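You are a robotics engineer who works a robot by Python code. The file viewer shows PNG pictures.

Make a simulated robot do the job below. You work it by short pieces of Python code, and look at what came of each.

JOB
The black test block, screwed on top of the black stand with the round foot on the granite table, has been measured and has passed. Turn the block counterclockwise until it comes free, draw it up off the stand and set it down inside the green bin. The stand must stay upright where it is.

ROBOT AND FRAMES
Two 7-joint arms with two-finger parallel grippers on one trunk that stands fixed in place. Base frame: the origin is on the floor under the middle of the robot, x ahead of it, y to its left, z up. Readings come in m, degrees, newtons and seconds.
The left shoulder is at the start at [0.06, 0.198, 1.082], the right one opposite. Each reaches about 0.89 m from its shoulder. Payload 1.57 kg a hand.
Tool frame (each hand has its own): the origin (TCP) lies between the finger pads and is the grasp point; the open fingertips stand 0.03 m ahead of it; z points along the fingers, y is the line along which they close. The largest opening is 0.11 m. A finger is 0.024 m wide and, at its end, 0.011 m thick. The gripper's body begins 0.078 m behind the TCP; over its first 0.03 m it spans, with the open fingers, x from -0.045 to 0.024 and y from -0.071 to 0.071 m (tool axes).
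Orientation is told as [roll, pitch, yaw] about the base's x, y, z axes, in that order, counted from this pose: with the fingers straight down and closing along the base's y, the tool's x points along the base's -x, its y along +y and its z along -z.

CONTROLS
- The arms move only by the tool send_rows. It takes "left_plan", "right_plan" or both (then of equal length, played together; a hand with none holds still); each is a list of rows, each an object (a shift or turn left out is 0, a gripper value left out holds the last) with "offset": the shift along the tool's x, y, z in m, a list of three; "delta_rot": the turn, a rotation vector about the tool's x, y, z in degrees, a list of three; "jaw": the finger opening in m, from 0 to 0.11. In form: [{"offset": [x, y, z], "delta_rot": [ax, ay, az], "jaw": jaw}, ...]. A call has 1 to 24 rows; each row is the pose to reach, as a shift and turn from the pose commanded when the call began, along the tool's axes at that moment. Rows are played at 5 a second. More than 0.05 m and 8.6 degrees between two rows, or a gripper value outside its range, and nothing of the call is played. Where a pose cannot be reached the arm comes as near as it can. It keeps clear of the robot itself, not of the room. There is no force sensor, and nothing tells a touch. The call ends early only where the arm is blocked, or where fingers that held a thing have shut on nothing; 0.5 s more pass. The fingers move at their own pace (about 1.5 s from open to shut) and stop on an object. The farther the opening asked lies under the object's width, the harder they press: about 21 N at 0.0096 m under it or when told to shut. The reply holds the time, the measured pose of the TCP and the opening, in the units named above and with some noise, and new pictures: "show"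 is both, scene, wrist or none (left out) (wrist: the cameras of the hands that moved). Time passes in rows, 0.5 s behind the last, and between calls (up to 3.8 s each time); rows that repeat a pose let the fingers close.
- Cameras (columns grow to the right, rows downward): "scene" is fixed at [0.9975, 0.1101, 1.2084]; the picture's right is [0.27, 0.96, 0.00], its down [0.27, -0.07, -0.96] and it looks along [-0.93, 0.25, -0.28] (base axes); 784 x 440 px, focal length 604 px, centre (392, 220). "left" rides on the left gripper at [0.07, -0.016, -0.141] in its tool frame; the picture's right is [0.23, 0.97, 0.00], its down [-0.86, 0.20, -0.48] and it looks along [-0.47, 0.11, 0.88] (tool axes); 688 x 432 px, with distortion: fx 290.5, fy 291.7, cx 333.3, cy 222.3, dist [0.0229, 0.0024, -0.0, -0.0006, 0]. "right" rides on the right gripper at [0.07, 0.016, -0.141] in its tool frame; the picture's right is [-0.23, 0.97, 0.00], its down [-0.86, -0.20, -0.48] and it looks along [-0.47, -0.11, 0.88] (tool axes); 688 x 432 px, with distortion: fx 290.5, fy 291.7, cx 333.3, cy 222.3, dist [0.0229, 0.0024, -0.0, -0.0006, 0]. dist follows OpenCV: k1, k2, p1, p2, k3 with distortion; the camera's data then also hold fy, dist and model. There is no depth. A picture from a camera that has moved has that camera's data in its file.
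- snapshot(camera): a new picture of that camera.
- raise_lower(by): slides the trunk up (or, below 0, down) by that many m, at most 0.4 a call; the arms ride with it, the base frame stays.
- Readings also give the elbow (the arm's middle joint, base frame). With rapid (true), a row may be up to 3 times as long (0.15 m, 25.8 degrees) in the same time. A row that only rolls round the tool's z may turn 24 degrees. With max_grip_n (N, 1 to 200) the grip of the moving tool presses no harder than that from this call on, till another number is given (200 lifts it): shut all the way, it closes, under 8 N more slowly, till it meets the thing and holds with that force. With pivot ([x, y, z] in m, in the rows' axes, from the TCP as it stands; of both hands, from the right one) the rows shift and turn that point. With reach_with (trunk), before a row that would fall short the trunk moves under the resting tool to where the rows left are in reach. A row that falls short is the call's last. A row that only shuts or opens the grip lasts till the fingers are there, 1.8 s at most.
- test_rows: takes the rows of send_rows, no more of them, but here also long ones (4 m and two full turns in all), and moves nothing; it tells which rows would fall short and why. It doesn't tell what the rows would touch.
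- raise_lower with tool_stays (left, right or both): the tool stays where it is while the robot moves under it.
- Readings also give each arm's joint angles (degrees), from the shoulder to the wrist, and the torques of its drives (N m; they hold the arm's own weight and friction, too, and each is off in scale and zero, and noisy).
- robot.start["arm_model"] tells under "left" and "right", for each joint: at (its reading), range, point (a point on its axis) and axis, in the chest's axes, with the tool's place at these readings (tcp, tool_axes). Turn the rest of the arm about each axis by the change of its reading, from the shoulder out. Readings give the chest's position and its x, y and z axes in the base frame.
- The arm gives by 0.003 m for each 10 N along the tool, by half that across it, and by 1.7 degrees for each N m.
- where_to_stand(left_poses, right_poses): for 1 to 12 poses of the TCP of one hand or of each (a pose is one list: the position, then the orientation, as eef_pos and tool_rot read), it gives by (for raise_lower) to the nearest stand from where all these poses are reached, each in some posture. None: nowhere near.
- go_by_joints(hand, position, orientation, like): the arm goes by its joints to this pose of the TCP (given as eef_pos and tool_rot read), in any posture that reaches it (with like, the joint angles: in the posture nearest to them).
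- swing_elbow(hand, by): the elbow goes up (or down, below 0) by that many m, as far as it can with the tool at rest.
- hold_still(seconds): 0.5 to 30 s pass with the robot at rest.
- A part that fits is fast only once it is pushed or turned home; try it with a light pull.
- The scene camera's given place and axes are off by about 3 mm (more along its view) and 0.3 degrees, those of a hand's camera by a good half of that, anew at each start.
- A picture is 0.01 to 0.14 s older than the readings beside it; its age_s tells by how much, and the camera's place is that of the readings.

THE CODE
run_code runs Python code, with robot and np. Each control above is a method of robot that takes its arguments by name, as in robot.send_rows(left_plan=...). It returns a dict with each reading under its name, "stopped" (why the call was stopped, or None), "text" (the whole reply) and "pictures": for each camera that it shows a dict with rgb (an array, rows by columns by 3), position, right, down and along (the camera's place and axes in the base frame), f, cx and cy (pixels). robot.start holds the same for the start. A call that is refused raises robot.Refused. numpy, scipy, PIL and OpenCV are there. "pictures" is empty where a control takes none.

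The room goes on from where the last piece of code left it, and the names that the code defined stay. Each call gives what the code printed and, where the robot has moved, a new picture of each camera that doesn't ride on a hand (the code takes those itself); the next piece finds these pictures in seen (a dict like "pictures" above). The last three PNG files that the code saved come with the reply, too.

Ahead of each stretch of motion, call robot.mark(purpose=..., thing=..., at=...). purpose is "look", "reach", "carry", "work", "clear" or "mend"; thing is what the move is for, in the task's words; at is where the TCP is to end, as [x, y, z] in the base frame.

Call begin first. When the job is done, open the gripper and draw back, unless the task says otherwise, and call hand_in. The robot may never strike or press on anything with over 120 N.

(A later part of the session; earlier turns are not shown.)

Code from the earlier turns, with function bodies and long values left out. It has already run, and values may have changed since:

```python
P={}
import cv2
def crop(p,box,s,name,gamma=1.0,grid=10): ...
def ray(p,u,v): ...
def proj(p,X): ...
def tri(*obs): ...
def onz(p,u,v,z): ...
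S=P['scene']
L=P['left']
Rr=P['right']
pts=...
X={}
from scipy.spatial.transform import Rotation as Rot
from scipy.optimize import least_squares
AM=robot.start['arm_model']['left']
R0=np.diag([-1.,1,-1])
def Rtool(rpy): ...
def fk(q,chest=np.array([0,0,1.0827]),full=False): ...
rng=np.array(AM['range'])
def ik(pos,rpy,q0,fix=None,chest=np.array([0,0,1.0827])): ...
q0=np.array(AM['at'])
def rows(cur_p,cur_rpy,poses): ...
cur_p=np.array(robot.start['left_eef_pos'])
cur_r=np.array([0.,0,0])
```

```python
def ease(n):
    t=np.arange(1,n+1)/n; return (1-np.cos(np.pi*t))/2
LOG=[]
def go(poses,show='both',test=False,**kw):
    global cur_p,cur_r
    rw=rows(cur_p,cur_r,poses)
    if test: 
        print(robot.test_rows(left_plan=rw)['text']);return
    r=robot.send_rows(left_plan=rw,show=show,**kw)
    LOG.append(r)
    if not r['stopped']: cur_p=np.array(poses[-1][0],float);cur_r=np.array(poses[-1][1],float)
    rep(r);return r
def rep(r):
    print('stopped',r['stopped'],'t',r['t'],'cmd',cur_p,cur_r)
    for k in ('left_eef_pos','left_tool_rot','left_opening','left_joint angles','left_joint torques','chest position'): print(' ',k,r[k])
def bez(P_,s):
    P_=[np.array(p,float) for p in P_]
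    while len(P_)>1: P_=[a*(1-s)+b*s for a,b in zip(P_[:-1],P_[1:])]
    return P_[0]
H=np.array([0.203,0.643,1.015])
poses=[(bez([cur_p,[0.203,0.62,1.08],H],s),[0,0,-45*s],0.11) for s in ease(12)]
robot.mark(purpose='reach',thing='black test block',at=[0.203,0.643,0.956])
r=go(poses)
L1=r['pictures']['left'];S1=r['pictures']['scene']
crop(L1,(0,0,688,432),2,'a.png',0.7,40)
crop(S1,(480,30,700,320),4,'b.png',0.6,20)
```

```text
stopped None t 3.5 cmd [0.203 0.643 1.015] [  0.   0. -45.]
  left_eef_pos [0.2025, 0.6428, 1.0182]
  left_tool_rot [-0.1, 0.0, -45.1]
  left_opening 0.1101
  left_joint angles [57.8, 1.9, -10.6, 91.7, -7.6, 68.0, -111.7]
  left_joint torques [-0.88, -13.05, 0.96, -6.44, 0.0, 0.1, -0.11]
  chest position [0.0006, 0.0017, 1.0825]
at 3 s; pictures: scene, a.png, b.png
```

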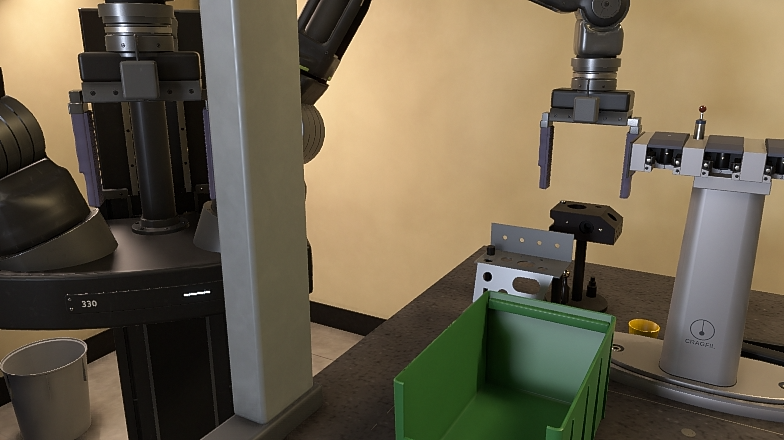

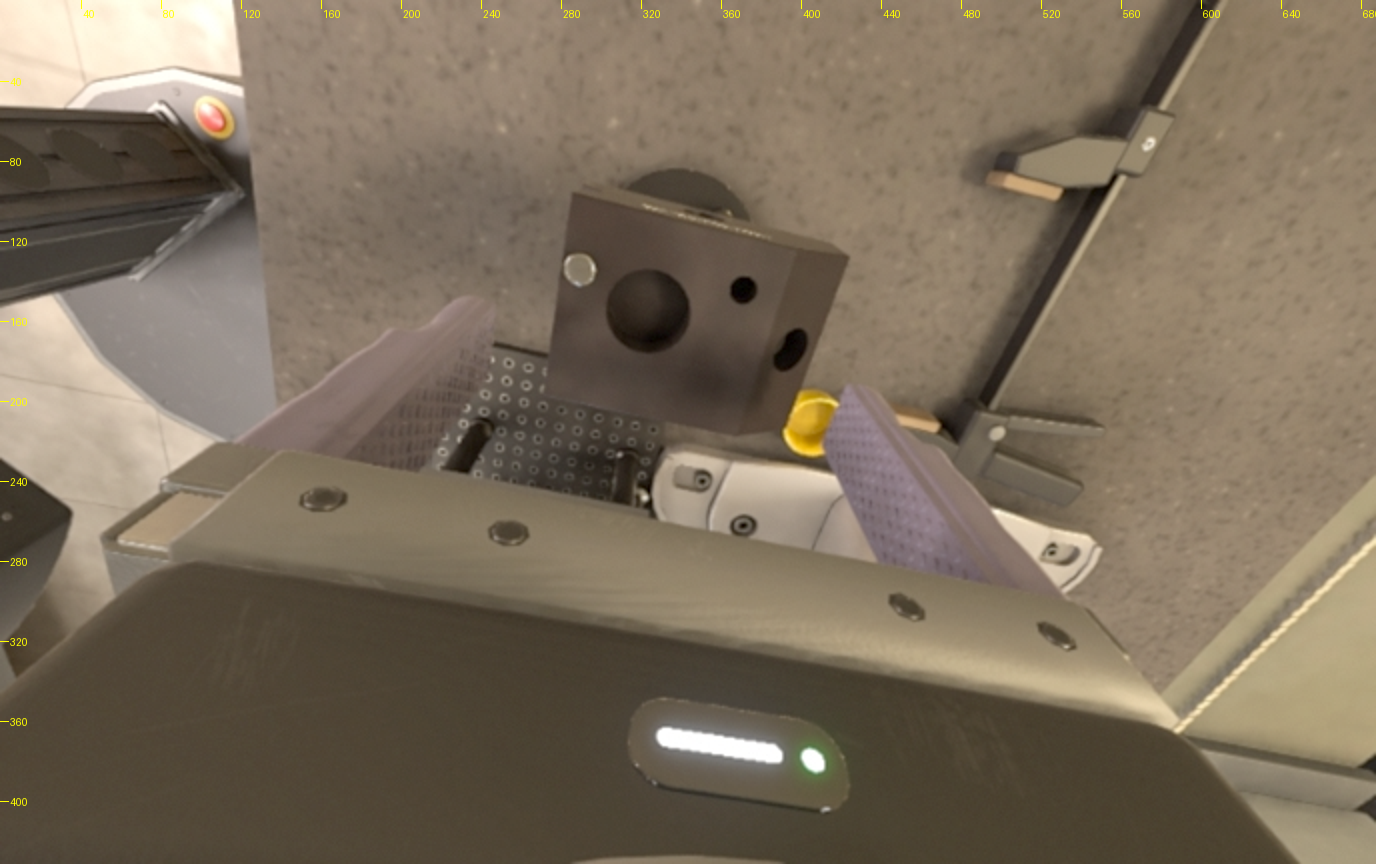

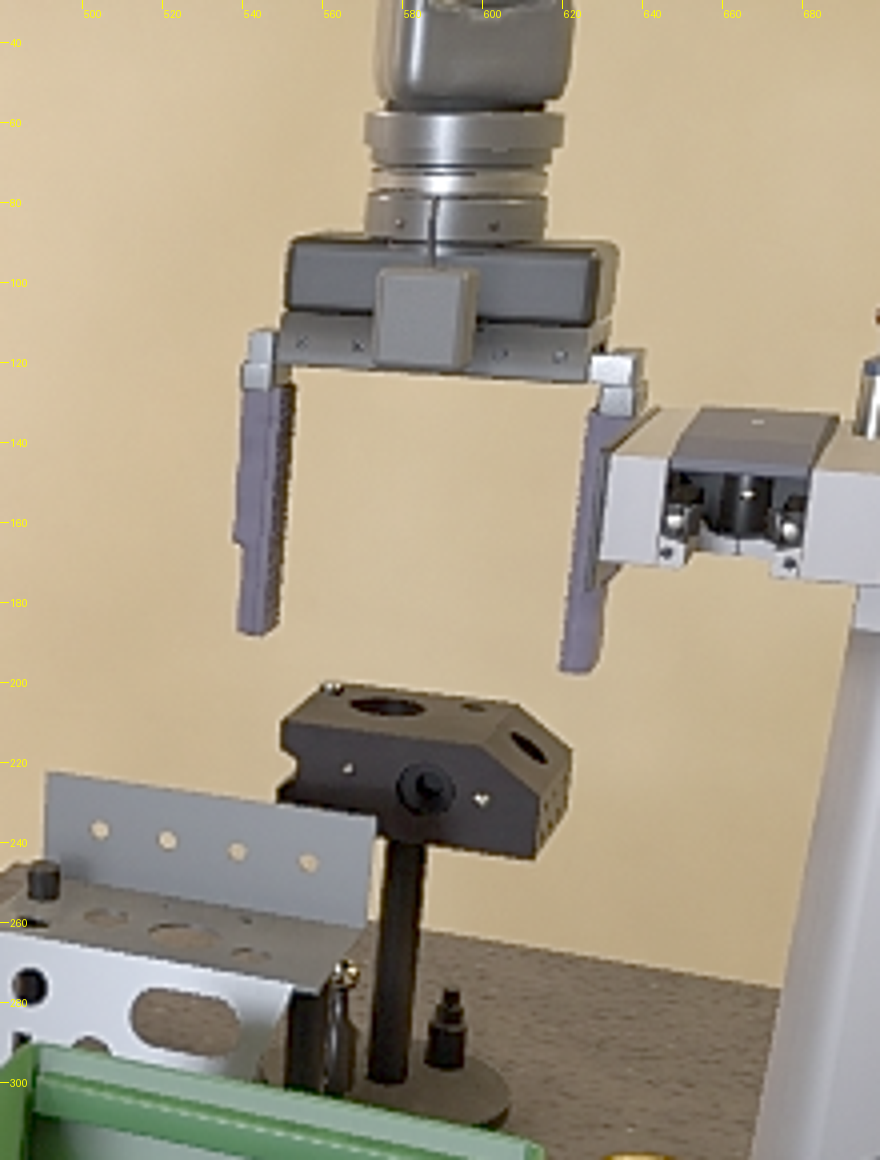

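```python
def avg(cam,n=5):
    rs=[robot.snapshot(camera=cam) for _ in range(n)]
    ps=[r['pictures'][cam] for r in rs];p=dict(ps[0])
    p['rgb']=np.mean([q['rgb'].astype(float) for q in ps],0).round().astype(np.uint8)
    for k in('position','right','down','along'): p[k]=np.mean([q[k] for q in ps],0)
    return p,rs
L1,rs=avg('left');print(L1['position'],[x.get('left_eef_pos') for x in rs],[x.get('t') for x in rs])
S1,_=avg('scene')
crop(L1,(260,75,440,230),7,'a.png',0.7,10)
crop(S1,(520,165,660,325),7,'b.png',0.55,10)
```

```text
[0.1443 0.6814 1.1589] [None, None, None, None, None] [None, None, None, None, None]
at 3 s; pictures: a.png, b.png
```

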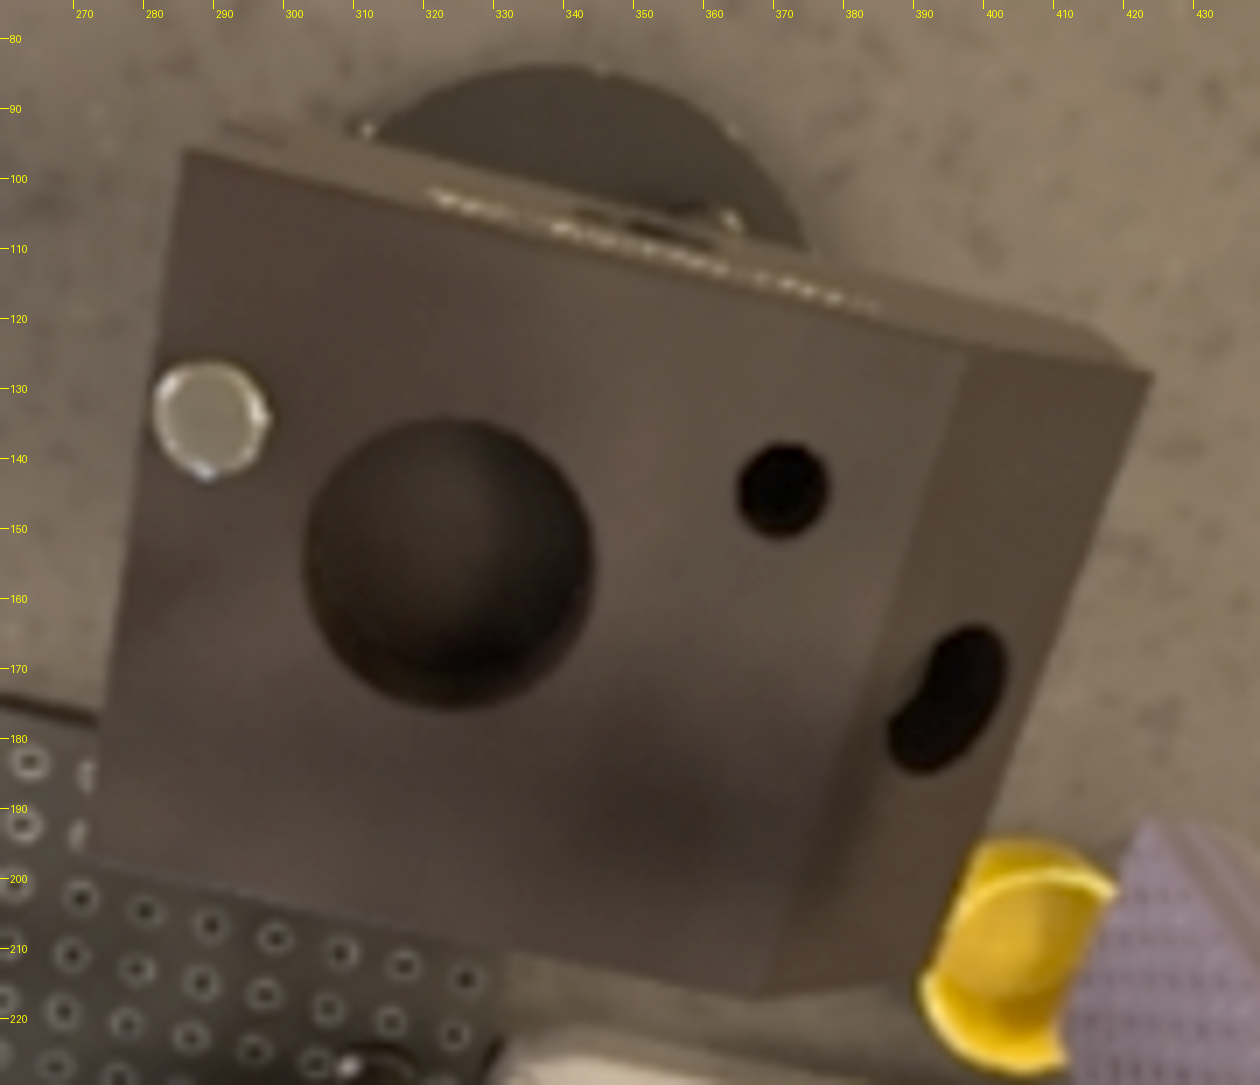

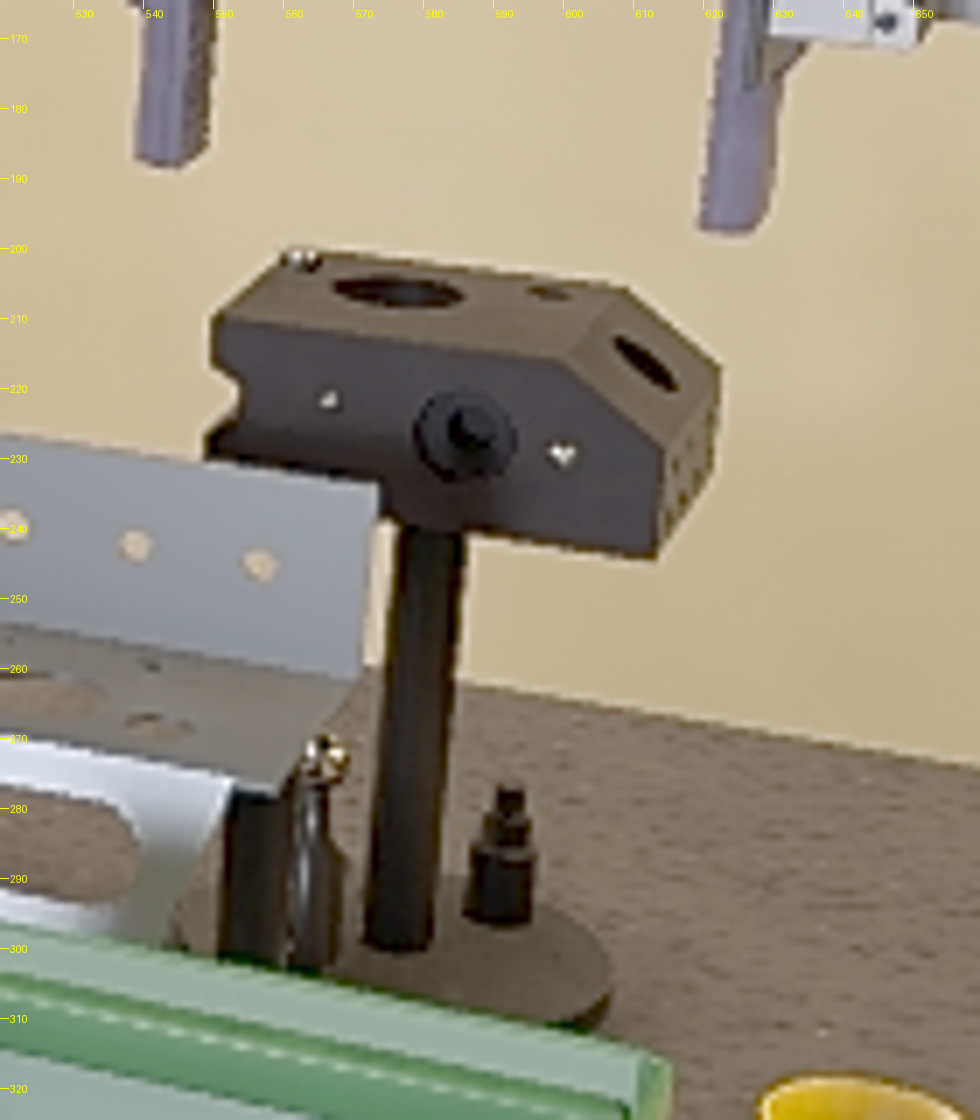

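```python
def adj(p,e):
    Rm=np.array([p['right'],p['down'],p['along']]).T
    q=dict(p);q['position']=p['position']+Rm@e[:3];R2=Rm@Rot.from_rotvec(e[3:]).as_matrix()
    q['right'],q['down'],q['along']=R2.T;return q
obs={'bighole':((576.5,206),(633,110.3),(323.6,155.5)),'small':((598,206.2),(653.5,129),(371.4,144.6)),
'tfl':((549.8,209.8),(580.5,104.5),(271.6,197.3)),'tfr':((600,215.8),(593,169),(367,217.2)),'cfr':((614,228.8),(586,180),None),'bfr':((613,244.3),(570,173),None),
'tbr':((609,205.5),(673.7,131.5),(398,124.8)),'tbl':((561,200),(670.3,57.8),(285.6,95.6)),'cbr':((622.4,217),None,(424.5,127.8)),'bbr':((621.2,230.5),None,(415,121)),
'bfl':(None,(552.5,101.5),None),'bbl':(None,(628,59),None)}
def blockpts(b):
    cx,cy,zt,th,l,w,h,cl,ch,h1,h2,h3,h4=b
    u=np.array([np.cos(th),np.sin(th),0]);v=np.array([-np.sin(th),np.cos(th),0]);c=np.array([cx,cy,zt]);z=np.array([0,0,1])
    F=lambda a,b_,d:c+a*u+b_*v-d*z
    return {'bighole':F(h1,h2,0),'small':F(h3,h4,0),'tfl':F(-l/2,-w/2,0),'tbl':F(-l/2,w/2,0),'tfr':F(l/2-cl,-w/2,0),'tbr':F(l/2-cl,w/2,0),'cfr':F(l/2,-w/2,ch),'cbr':F(l/2,w/2,ch),'bfr':F(l/2,-w/2,h),'bbr':F(l/2,w/2,h),'bfl':F(-l/2,-w/2,h),'bbl':F(-l/2,w/2,h)}
footL=[(494,115),(499,98),(509,85.5),(522,75.5),(540,70.3),(553,73.5),(562,82),(566,92),(552,127),(538,137),(522,142),(508,140.5),(498,132)]
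footL=[(494.8,115),(500,98.5),(509.5,86),(522,75.8),(540,70.3),(553,73.5),(562,82),(566,92),(552,127),(522,142),(508,140.5)]
footL1=[(313.5,93),(324,86.3),(338,83.5),(352,86.3),(364,94),(371,102),(375,110)]
tcp1=np.array(r['left_eef_pos']);Rt1=Rtool(r['left_tool_rot'])
def res(x):
    es,eh,b,st=x[:6],x[6:12],x[12:25],x[25:29]
    cams=[adj(S,es),adj(adj(L,eh),x[29:35]),adj(L1,eh)];B=blockpts(b);o=[]
    for k,v in obs.items():
        for c,uv in zip(cams,v):
            if uv: o+=list((proj(c,B[k])-uv)/0.5)
    o+=list((proj(cams[0],tcp1+Rt1@[0,-0.0605,0.03])-(544,186.3))/0.8)+list((proj(cams[0],tcp1+Rt1@[0,0.0605,0.03])-(624.3,195.7))/0.8)
    o+=list((proj(cams[0],st[:3])-(576.4,298.3))/0.5)
    o.append((proj(cams[0],[st[0],st[1],0.912])[0]-581.2)/0.5)
    for c,fl in((cams[1],footL),(cams[2],footL1)):
        for uv in fl: o.append((np.linalg.norm(onz(c,*uv,st[2])[:2]-st[:2])-st[3])/0.0008)
    o+=list(es[:3]/0.003)+list(es[3:]/0.005)+list(eh[:3]/0.0017)+list(eh[3:]/0.003)+list(x[29:32]/0.0005)+list(x[32:35]/0.0015)
    return np.array(o)
x0=np.r_[np.zeros(12),0.203,0.643,0.963,np.pi/4,0.096,0.069,0.04,0.02,0.017,-0.015,0.005,0.013,0.018,0.203,0.64,0.81,0.05,np.zeros(6)]
s=least_squares(res,x0,x_scale=0.001);x=s.x
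sd=np.sqrt(np.diag(np.linalg.inv(s.jac.T@s.jac)))
print('rms',np.sqrt(np.mean(s.fun**2)));print('es',x[:6],'eh',x[6:12]);print('block',x[12:25],np.degrees(x[15]));print(sd[12:25]);print('stand',x[25:29],sd[25:29])
ES,EH,BL,ST=x[:6],x[6:12],x[12:25],x[25:29]
print(np.round(s.fun,1))
for sy in(-1,1):
    print([proj(adj(L1,EH),tcp1+Rt1@[sx*0.012,sy*0.055,0.03]) for sx in(1,-1)])
print('rack corner',tri((adj(S,ES),644,131),(adj(L,EH),643,336)))
crop(L1,(200,130,460,250),5,'a.png',0.8,10)
```

```text
rms 0.7229727408625809
es [ 0.0017 -0.0006 -0.0019 -0.001   0.0061  0.005 ] eh [-0.0017  0.001  -0.0002 -0.0016  0.0034 -0.0003]
block [ 0.2037  0.6531  0.9595  0.7846  0.0974  0.0713  0.0406  0.0226  0.0161
 -0.0174  0.0045  0.0128  0.0192] 44.95312011641133
[0.0012 0.0009 0.0009 0.003  0.0004 0.0003 0.0004 0.0003 0.0005 0.0003
 0.0003 0.0003 0.0003]
stand [0.2055 0.6463 0.8072 0.0487] [0.0013 0.001  0.0014 0.0003]
[ 0.   0.4 -1.  -0.1  0.3 -0.8  0.1  0.5 -0.8  0.   0.1 -0.7  0.4 -0.4
  0.6  1.2 -0.4  0.  -0.4  0.3  0.9 -0.4  0.8  0.9  1.  -0.9 -0.9  1.1
 -0.3 -0.6 -0.   0.9 -0.5 -0.7  0.4 -0.2  0.  -0.9  1.3 -0.9 -0.3 -0.4
  0.2  0.8  0.4 -0.6 -1.8 -0.4 -0.4  2.   0.4  1.   0.  -2.   0.5 -0.4
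 -0.3  0.  -1.  -0.6 -1.   1.2  0.3  0.1  0.3 -0.1  0.9  0.6 -0.9 -1.4
 -0.1  0.7 -0.8  0.1 -1.   0.2  0.8  0.7  0.2  0.1 -0.4  0.6 -0.2 -0.6
 -0.2  1.2  1.  -1.   0.6 -0.1 -0.5  1.1 -0.1  0.5 -0.1 -0.6  0.5  1.2
  0.4]
[array([246.6368, 149.2181]), array([243.2678, 186.5271])]
[array([421.9608, 189.261 ]), array([408.6065, 221.8596])]
rack corner (array([0.3428, 0.6317, 1.1001]), [0.00023987268890887406, 0.00023987268890905477])
at 3 s; pictures: a.png
```

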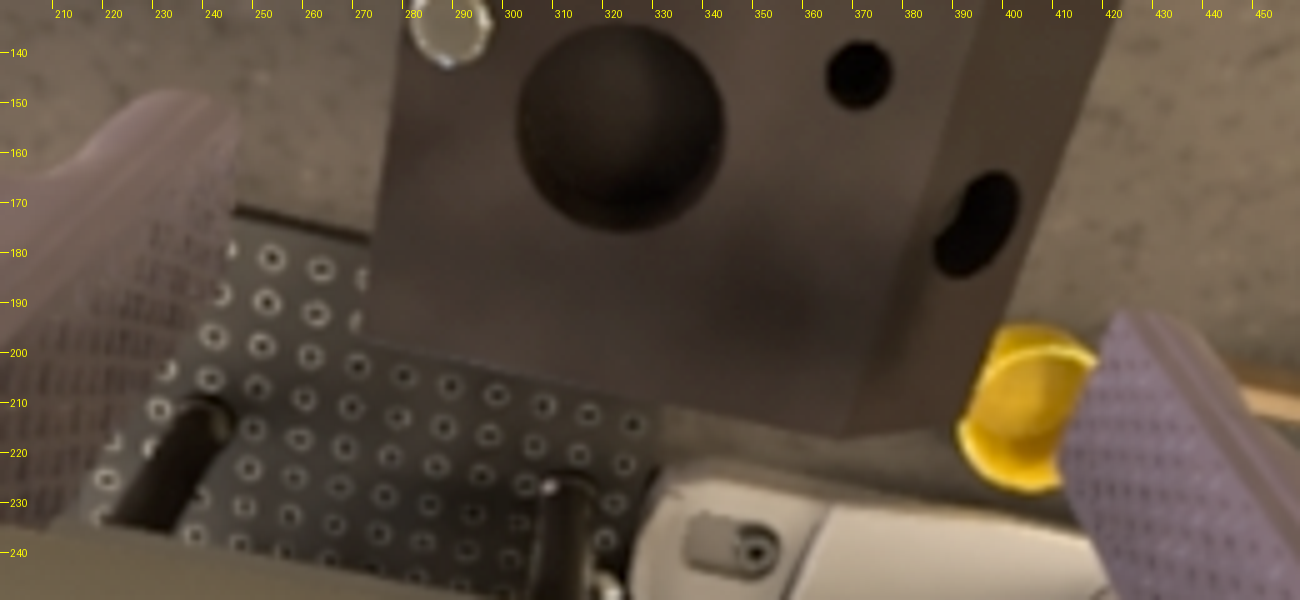

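```python
g=S1['rgb'].astype(float).mean(2)
for v in (243,246,250,255,265,275,285,295): print(v,np.round(g[v,568:590]).astype(int))
a=L['rgb'].astype(float)
sub=np.clip((a-15)/(95-15),0,1)*255
crop({'rgb':sub.astype(np.uint8)},(488,62,580,150),12,'a.png',0.8,5)
g=a.mean(2)
for u in (542,545,548,551,554): print(u,np.round(g[98:127,u]).astype(int))
```

```text
243 [110 109 109 109  99 134 159 166  24   1   2   3   4   3   4   5   2   0
  21 149 141 138]
246 [108 108 108 107  86 162 154 162  23   1   4   4   4   4   5   5   2   4
  70 158 136 135]
250 [106 105 106 101 106 155 163  81   8   5   5   8   4   5   6   6   1  16
 133 146 136 135]
255 [102 102 101  93 138 148 154  20   6   8   8   8   5   6   7   5   0  26
 167 138 134 135]
265 [69 45 59 63 60 67 34  6  8  9 11  9 10 10  9  4  8 78 62 55 60 64]
275 [29 31 64 62 69 40  6  6  7 10  9 10 11 12 10 10 71 64 57 48 53 59]
285 [72 66 57 67 42  1  3  3  4  5  5  7  8  8  8 67 61 57 70 27 18 14]
295 [ 8 38 33 38  1  1  2  2  2  4  4  5  4  3 28 29 28 31  1  1  0  2]
542 [35 37 36 35 35 36 32 20 16 17 16 15 15 15 15 14 12 11 10  9 15 35 45 48
 47 48 49 49 50]
545 [31 31 30 29 28 29 27 23 18 15 16 15 14 13 13 14 13 12 11 10  8 22 43 46
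 47 47 48 48 50]
548 [27 27 28 25 26 25 22 19 17 16 15 17 16 14 15 13 14 13 12 11 10 16 30 43
 45 47 46 48 48]
551 [29 27 26 25 25 22 20 15 14 17 17 17 16 16 16 15 16 14 15 13 12 13 21 34
 44 46 47 47 48]
554 [32 30 23 14  8 10  8 10 12 13 15 14 13 15 15 15 16 17 15 15 13 14 16 22
 38 46 46 52 59]
at 3 s; pictures: a.png
```

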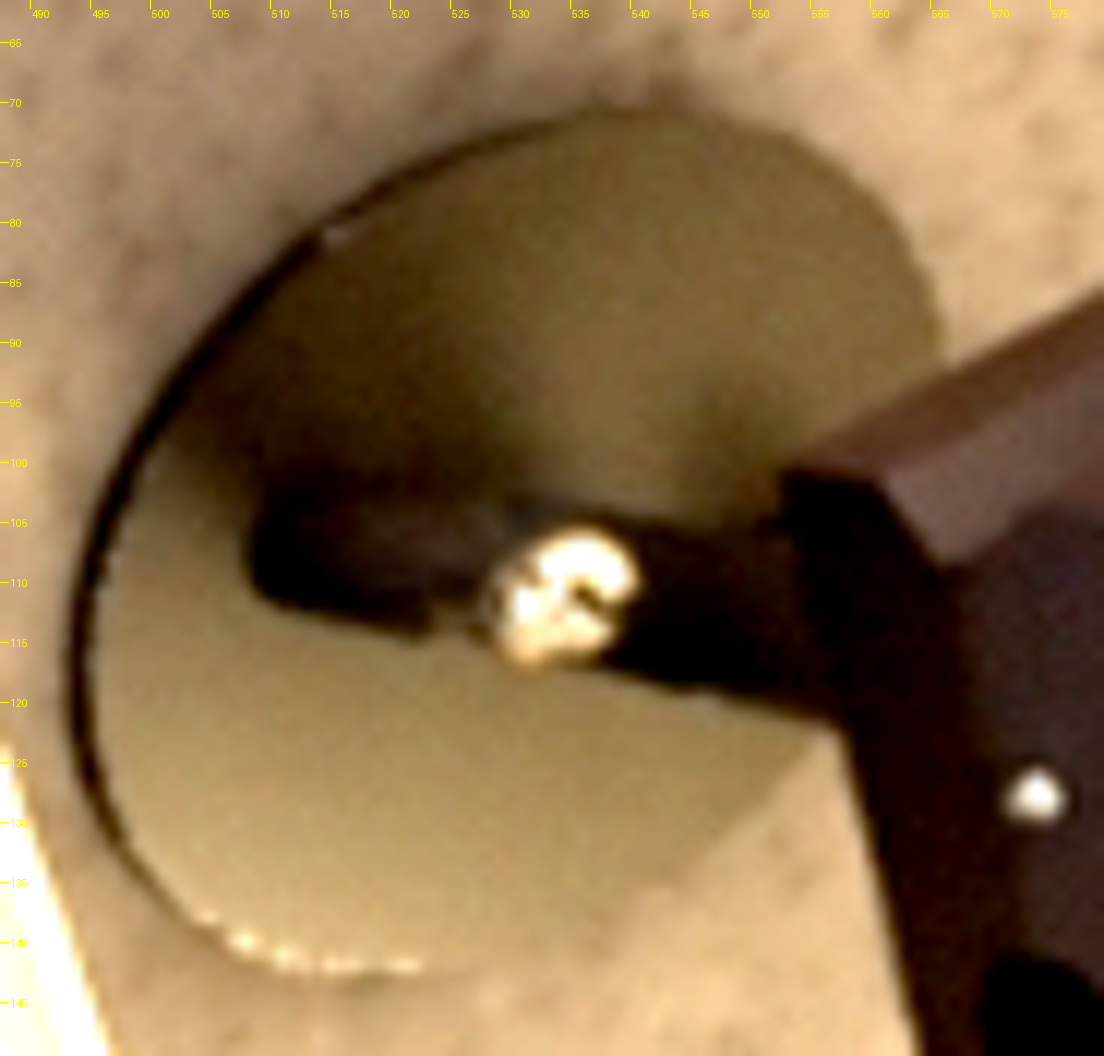

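```python
postS=[(575.6,243),(586.4,243),(575.6,246),(586,246),(575,250),(585.5,250),(574.55,255),(585.35,255),(574,265),(584.45,265),(573.1,275),(583.5,275),(572.15,285),(582.5,285),(571.5,295),(581.5,295)]
postL=[(542,104.6),(542,118.7),(545,105.1),(545,119.1),(548,119.9),(551,120.6),(535,103.3)]
footL=[(495.3,115),(500.6,98.5),(509.7,86),(522,76),(540,71),(553,73),(562,80.5),(566,90),(552,126.5),(522,142),(508,140),(498,131),(540,135.5)]
def axd(c,uv,xy):
    o,d=ray(c,*uv);d=d[:2]/np.linalg.norm(d[:2]);w=xy-o[:2];return abs(d[0]*w[1]-d[1]*w[0])
def res2(x,conc):
    es,eh,b,st,po=x[:6],x[6:12],x[12:25],x[25:29],x[35:38]
    cams=[adj(S,es),adj(adj(L,eh),x[29:35]),adj(L1,eh)];B=blockpts(b);o=[]
    for k,v in obs.items():
        for c,uv in zip(cams,v):
            if uv: o+=list((proj(c,B[k])-uv)/0.5)
    o+=list((proj(cams[0],tcp1+Rt1@[0,-0.0605,0.03])-(544,186.3))/0.8)+list((proj(cams[0],tcp1+Rt1@[0,0.0605,0.03])-(624.3,195.7))/0.8)
    m=(proj(cams[2],tcp1+Rt1@[-0.012,-0.055,0.03])+proj(cams[2],tcp1+Rt1@[-0.012,0.055,0.03]))/2
    o.append((m[0]-(244+410.5)/2)/0.8)
    o.append((proj(cams[0],[po[0],po[1],st[2]])[1]-298.3)/0.5)
    for c,pl in((cams[0],postS),(cams[1],postL)):
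        for uv in pl:o.append((axd(c,uv,po[:2])-po[2])/0.0008)
    for c,fl in((cams[1],footL),(cams[2],footL1)):
        for uv in fl: o.append((np.linalg.norm(onz(c,*uv,st[2])[:2]-st[:2])-st[3])/0.0008)
    o+=list((po[:2]-st[:2])/conc)
    o+=list(es[:3]/0.003)+list(es[3:]/0.005)+list(eh[:3]/0.0017)+list(eh[3:]/0.003)+list(x[29:32]/0.0005)+list(x[32:35]/0.0015)
    return np.array(o)
for conc in(1,0.0002):
    s=least_squares(res2,np.r_[x[:35],0.205,0.646,0.008],x_scale=0.001,args=(conc,));y=s.x
    sd=np.sqrt(np.diag(np.linalg.inv(s.jac.T@s.jac)))
    print('rms',np.sqrt(np.mean(s.fun**2)));print('es',y[:6],'eh',y[6:12]);print('block',y[12:21],np.degrees(y[15]));print('foot',y[25:29],'post',y[35:38],sd[35:38])
    d=y[35:37]-y[12:14];print('post in block frame',d@[.7071,.7071],d@[-.7071,.7071])
ES,EH,BL,ST,PO=y[:6],y[6:12],y[12:25],y[25:29],y[35:38]
```

```text
rms 0.6266548540666788
es [ 0.0016 -0.0005 -0.0016 -0.0012  0.0058  0.0042] eh [-0.0022  0.0009 -0.0005 -0.0015  0.0034 -0.0008]
block [0.2032 0.6528 0.9594 0.7852 0.0976 0.0714 0.0407 0.0226 0.0161] 44.98862206649991
foot [0.2048 0.6461 0.8071 0.0484] post [0.205  0.6465 0.008 ] [0.0012 0.001  0.0002]
post in block frame -0.0031894300360735674 -0.0056642685249119135
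rms 0.6314328939132241
es [ 0.0016 -0.0006 -0.0019 -0.001   0.0057  0.0051] eh [-0.0023  0.0008 -0.0005 -0.0018  0.0037 -0.0007]
block [0.2032 0.6528 0.9594 0.7853 0.0975 0.0713 0.0407 0.0226 0.0161] 44.99177791666985
foot [0.2049 0.6463 0.807  0.0484] post [0.205  0.6463 0.008 ] [0.0012 0.0009 0.0002]
post in block frame -0.003360411249510164 -0.005809249185180152
at 3 s; pictures: none, as the robot has not moved
```

```python
cur_p=np.array([0.2026,0.6429,1.0182])
G=np.array([0.2072,0.6488,0.953])
poses=[(bez([cur_p,[G[0],G[1],1.01],[G[0],G[1],1.0],G],s),[0,0,-45],0.11) for s in ease(7)]
poses+=[(G,[0,0,-45],0.08)]
robot.mark(purpose='reach',thing='black test block',at=G.tolist())
r=go(poses)
L2,_=avg('left');S2,_=avg('scene')
crop(L2,(0,0,688,432),2,'a.png',0.7,40)
crop(S2,(500,100,680,325),5,'b.png',0.6,20)
```

```text
stopped None t 5.9 cmd [0.2072 0.6488 0.953 ] [  0.   0. -45.]
  left_eef_pos [0.207, 0.6493, 0.9511]
  left_tool_rot [0.2, 0.2, -45.1]
  left_opening 0.0987
  left_joint angles [58.3, 7.3, -11.6, 95.9, -6.5, 57.9, -112.2]
  left_joint torques [-0.78, -13.9, 0.35, -5.34, 0.0, 0.32, -0.22]
  chest position [0.0008, 0.002, 1.0825]
at 6 s; pictures: scene, a.png, b.png
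```

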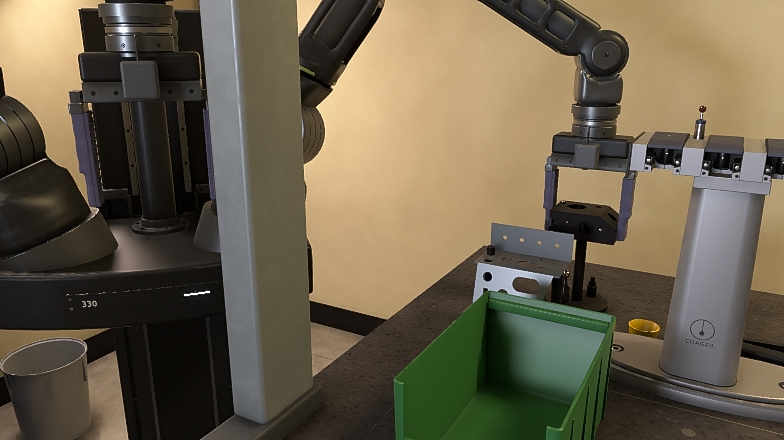

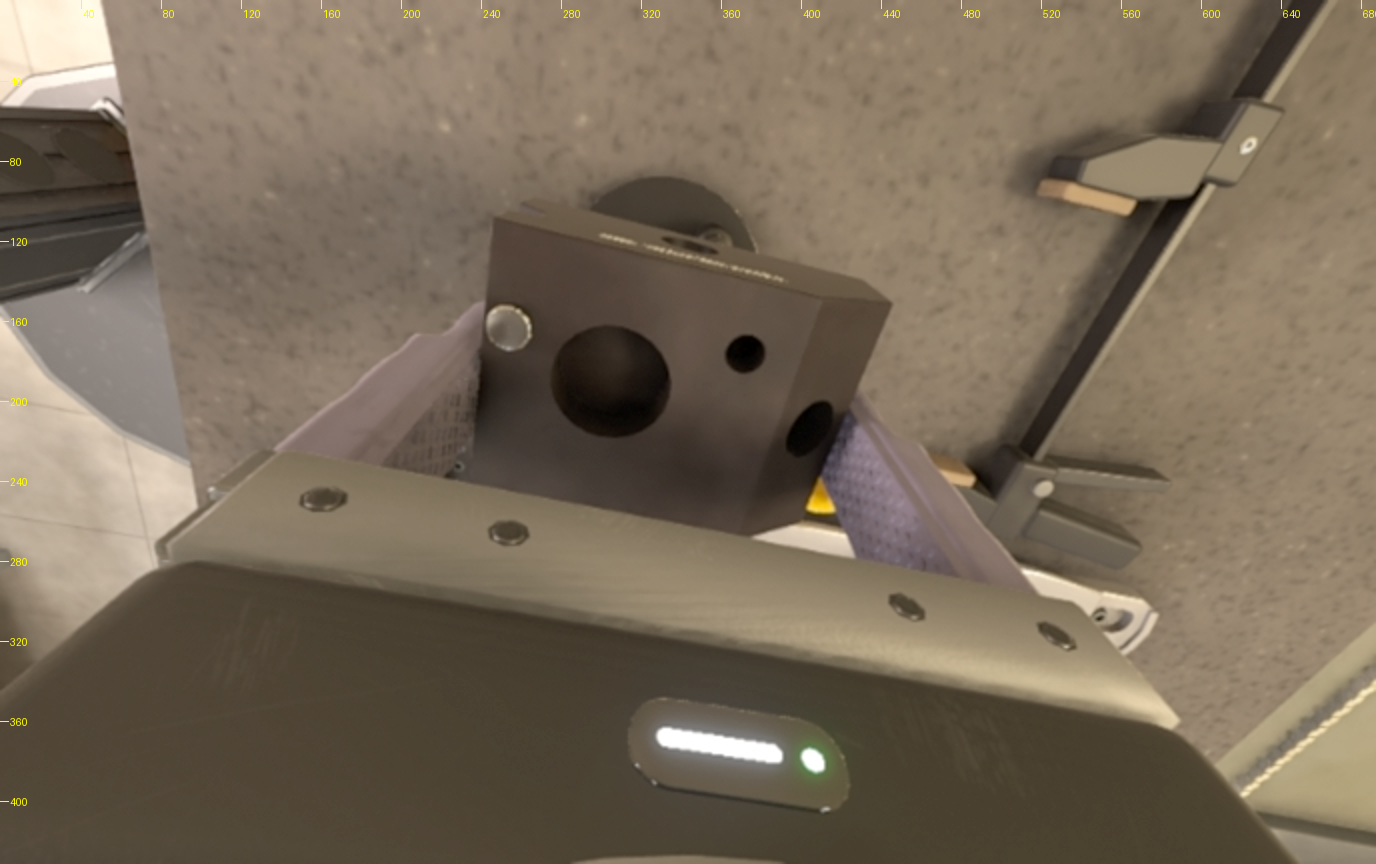

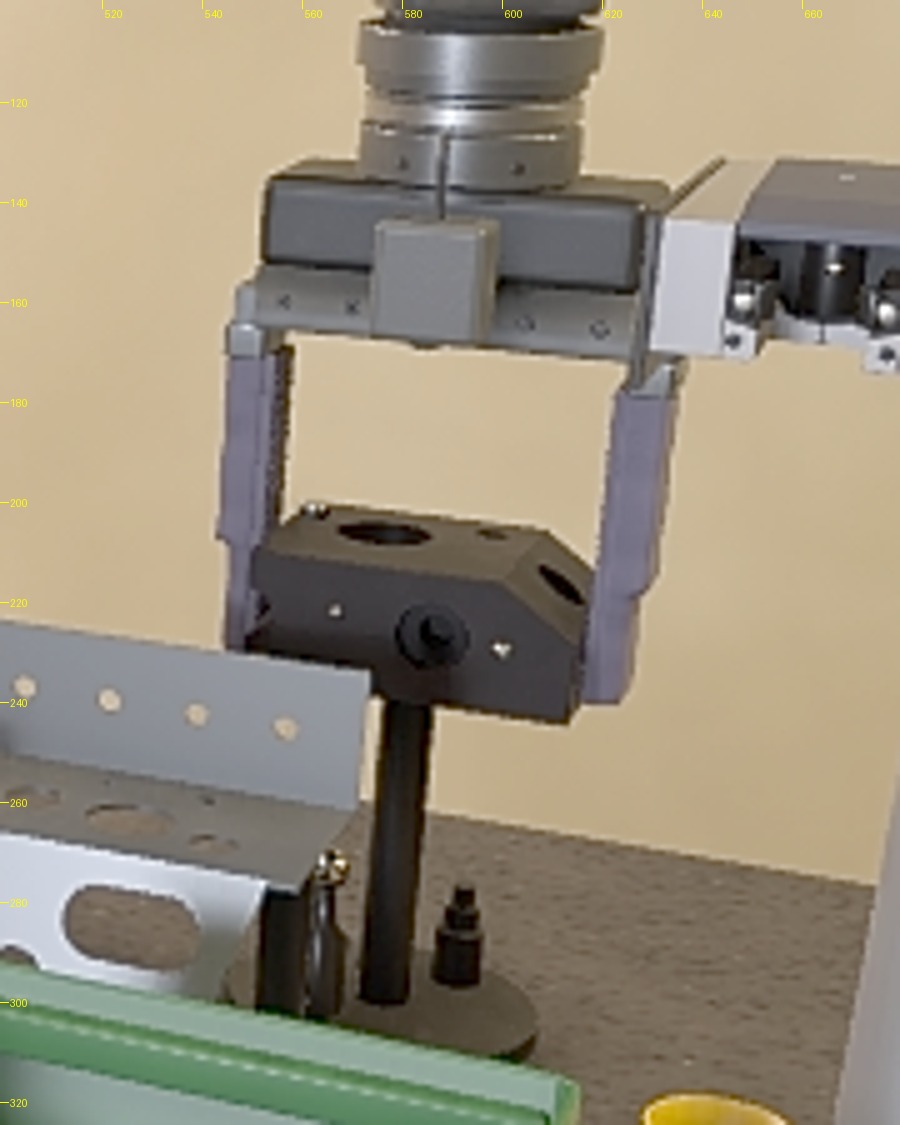

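```python
AX=np.array([0.2049,0.6466])
def turnpose(a,G,yaw0,rise=0.0015):
    d=Rot.from_euler('z',a,degrees=True).apply(np.r_[G[:2]-AX,0])
    return (np.r_[AX+d[:2],G[2]+rise*a/360],[0,0,yaw0+a],None)
def shift(pa,pb,box):
    A=cv2.cvtColor(pa['rgb'],cv2.COLOR_RGB2GRAY).astype(np.float32);B=cv2.cvtColor(pb['rgb'],cv2.COLOR_RGB2GRAY).astype(np.float32)
    x0,y0,x1,y1=box;W=np.array([[1,0,x0],[0,1,y0]],np.float32)
    try:
        c,W=cv2.findTransformECC(A[y0:y1,x0:x1],B,W,cv2.MOTION_TRANSLATION,(3,100,1e-6),None,1)
        return np.round([W[0,2]-x0,W[1,2]-y0,c],2)
    except Exception as e: return 'lost'
def standcheck(Sx):
    print('nut',shift(S1,Sx,(584,274,600,300)),'ball',shift(S1,Sx,(562,267,571,282)),'post',shift(S1,Sx,(571,280,585,304)),'footedge',shift(S1,Sx,(597,296,612,311)),'ref',shift(S1,Sx,(625,314,662,334)))
standcheck(S2)
robot.mark(purpose='work',thing='black test block',at=turnpose(24,G,-45)[0].tolist())
r=go([turnpose(a,G,-45) for a in (3,9,16,24)])
L3,_=avg('left');S3,_=avg('scene');standcheck(S3)
crop(L3,(0,0,688,432),2,'a.png',0.7,40)
crop(S3,(500,100,680,325),5,'b.png',0.6,20)
```

```text
nut [-0.02 -0.02  1.  ] ball [-0.02 -0.01  1.  ] post [-0.02 -0.06  1.  ] footedge [-0.03 -0.01  1.  ] ref [-0.  0.  1.]
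stopped None t 7.5 cmd [0.2061 0.6495 0.9531] [  0.   0. -21.]
  left_eef_pos [0.2073, 0.6497, 0.9512]
  left_tool_rot [0.2, 0.3, -21.0]
  left_opening 0.0987
  left_joint angles [56.7, 7.5, -13.7, 95.7, -6.1, 58.1, -88.6]
  left_joint torques [-0.67, -14.93, 0.27, -7.09, -0.2, 0.2, -0.19]
  chest position [0.0009, 0.002, 1.0825]
nut [-0.02 -0.    1.  ] ball [-0.06 -0.03  1.  ] post [-0.01 -0.    1.  ] footedge [-0.04  0.    0.99] ref [-0.  0.  1.]
at 8 s; pictures: scene, a.png, b.png
```

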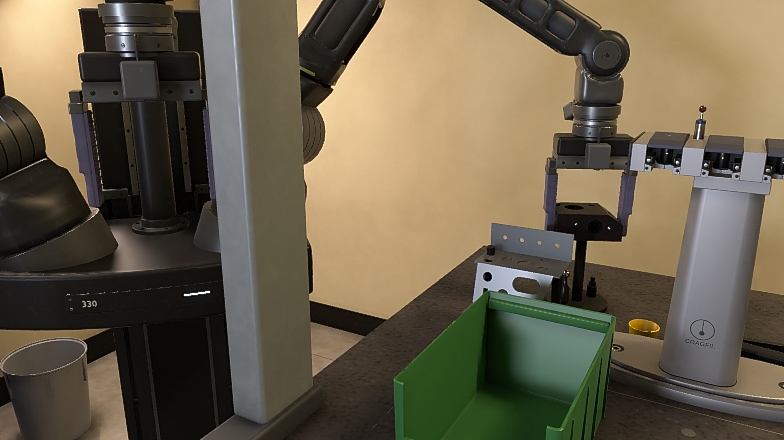

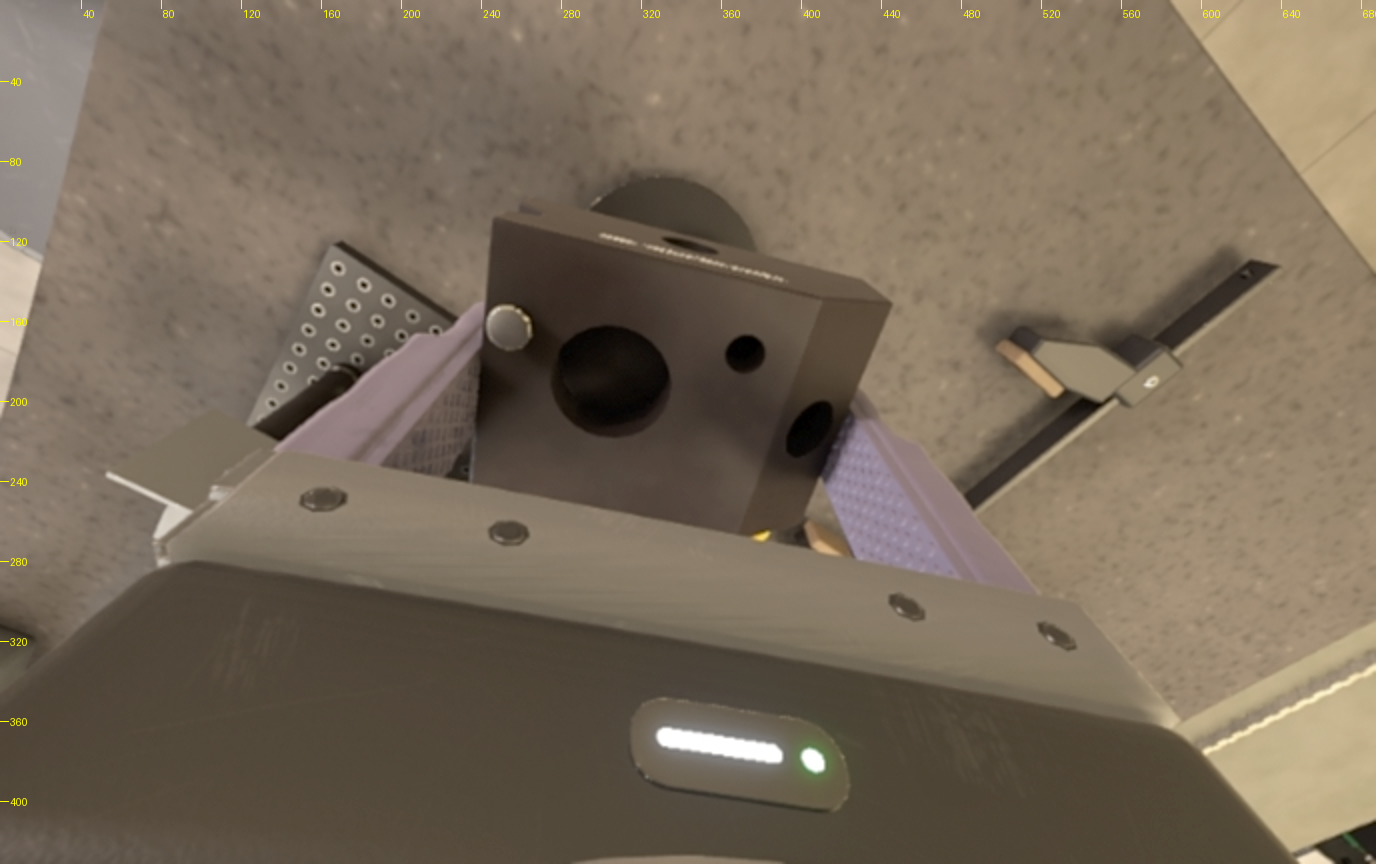

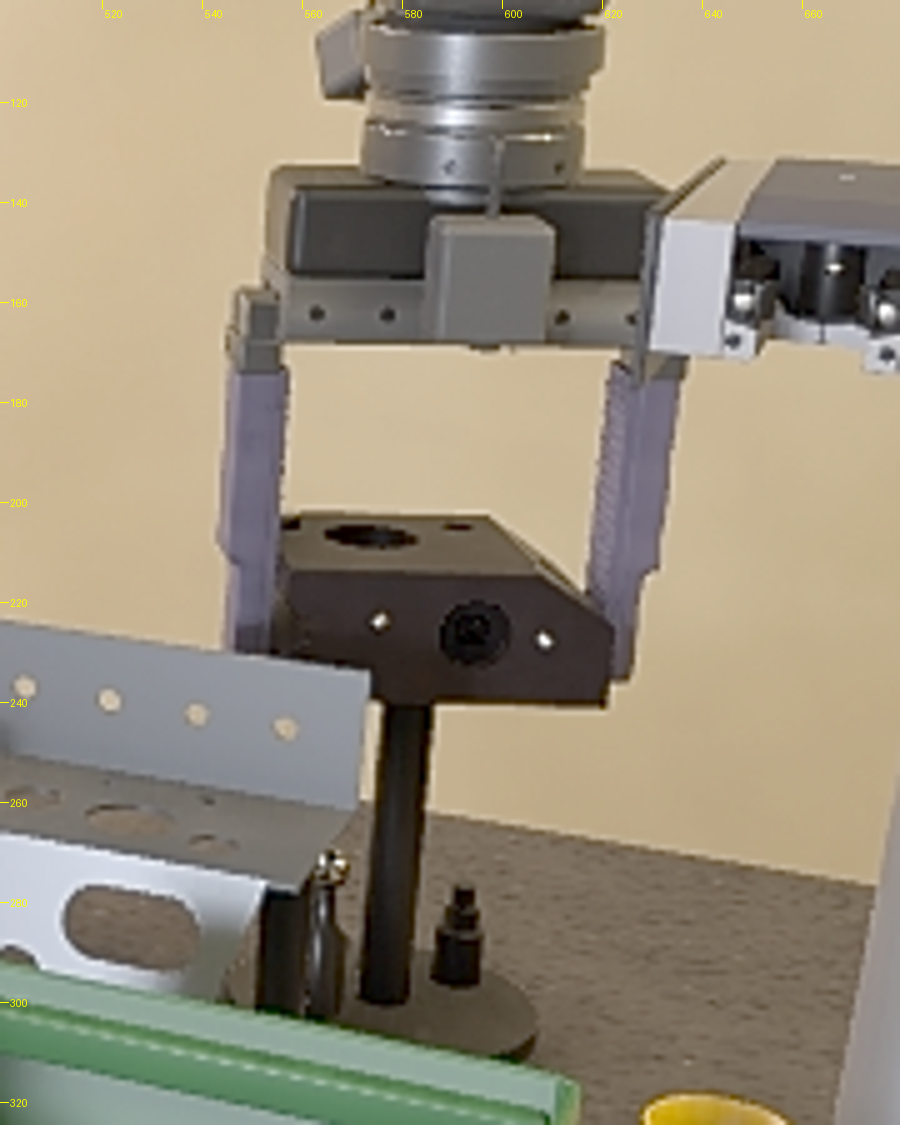

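```python
from scipy.ndimage import map_coordinates,gaussian_filter1d
def footfit(Lx,yaw):
    c=adj(Lx,EH);g=Lx['rgb'].astype(float).mean(2);pts=[]
    for a in np.radians(np.arange(-50,51,5)+180+yaw):
        rr=np.arange(0.041,0.057,0.0002);Q=[np.r_[AX+q*np.array([np.cos(a),np.sin(a)]),0.807] for q in rr]
        uv=np.array([proj(c,q) for q in Q]);pr=gaussian_filter1d(map_coordinates(g,[uv[:,1],uv[:,0]],order=1),3,order=1)
        pts.append(Q[np.argmax(pr)][:2])
    pts=np.array(pts)
    s=least_squares(lambda x:np.linalg.norm(pts-x,axis=1)-0.0484,AX,loss='soft_l1',f_scale=0.0004);return s.x,np.std(s.fun)
def toolfromcam(p):
    Rc=np.array([p['right'],p['down'],p['along']]).T;Rc0=np.array([L1['right'],L1['down'],L1['along']]).T
    Rt=Rc@Rc0.T@Rt1;return p['position']-Rt@(Rt1.T@(L1['position']-tcp1)),Rot.from_matrix(Rt@R0.T).as_euler('xyz',degrees=True)
for Lx,yw in((L1,-45),(L2,-45),(L3,-21)): print(footfit(Lx,yw),toolfromcam(Lx))
print('block in hand shift',shift(L2,L3,(358,162,388,192)),shift(L2,L3,(270,158,340,222)))
print('post top',shift(S1,S3,(574,244,590,264)))
for x_ in LOG: print(fk(x_['left_joint angles'],np.array(x_['chest position']))[0],x_['left_eef_pos'])
B=blockpts(BL)
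for k in('bighole','small','tbl','cbr','tbr'):print(k,proj(adj(L2,EH),B[k]))
crop(L2,(230,75,460,280),5,'a.png',0.7,10)
crop(L3,(230,75,460,280),5,'b.png',0.7,10)
```

```text
(array([0.2048, 0.6465]), np.float64(0.000331383485328985)) (array([0.2025, 0.6428, 1.0182]), array([ -0.1,   0. , -45.1]))
(array([0.204 , 0.6455]), np.float64(0.0008304622064304166)) (array([0.2069, 0.6475, 0.9508]), array([  0.1505,   0.2339, -45.1036]))
(array([0.205 , 0.6457]), np.float64(0.0011685543636737032)) (array([0.2066, 0.648 , 0.9504]), array([  0.1016,   0.2337, -21.1064]))
block in hand shift [-0.28  0.24  0.96] [-0.13 -1.93  0.84]
post top [-0.01  0.01  1.  ]
[0.2022 0.6431 1.0208] [0.2025, 0.6428, 1.0182]
[0.2078 0.6488 0.9542] [0.207, 0.6493, 0.9511]
[0.2055 0.6496 0.9539] [0.2073, 0.6497, 0.9512]
bighole [306.8326 190.8057]
small [374.4331 176.1508]
tbl [248.032  108.8335]
cbr [446.8102 150.7432]
tbr [412.8826 148.9   ]
at 8 s; pictures: a.png, b.png
```

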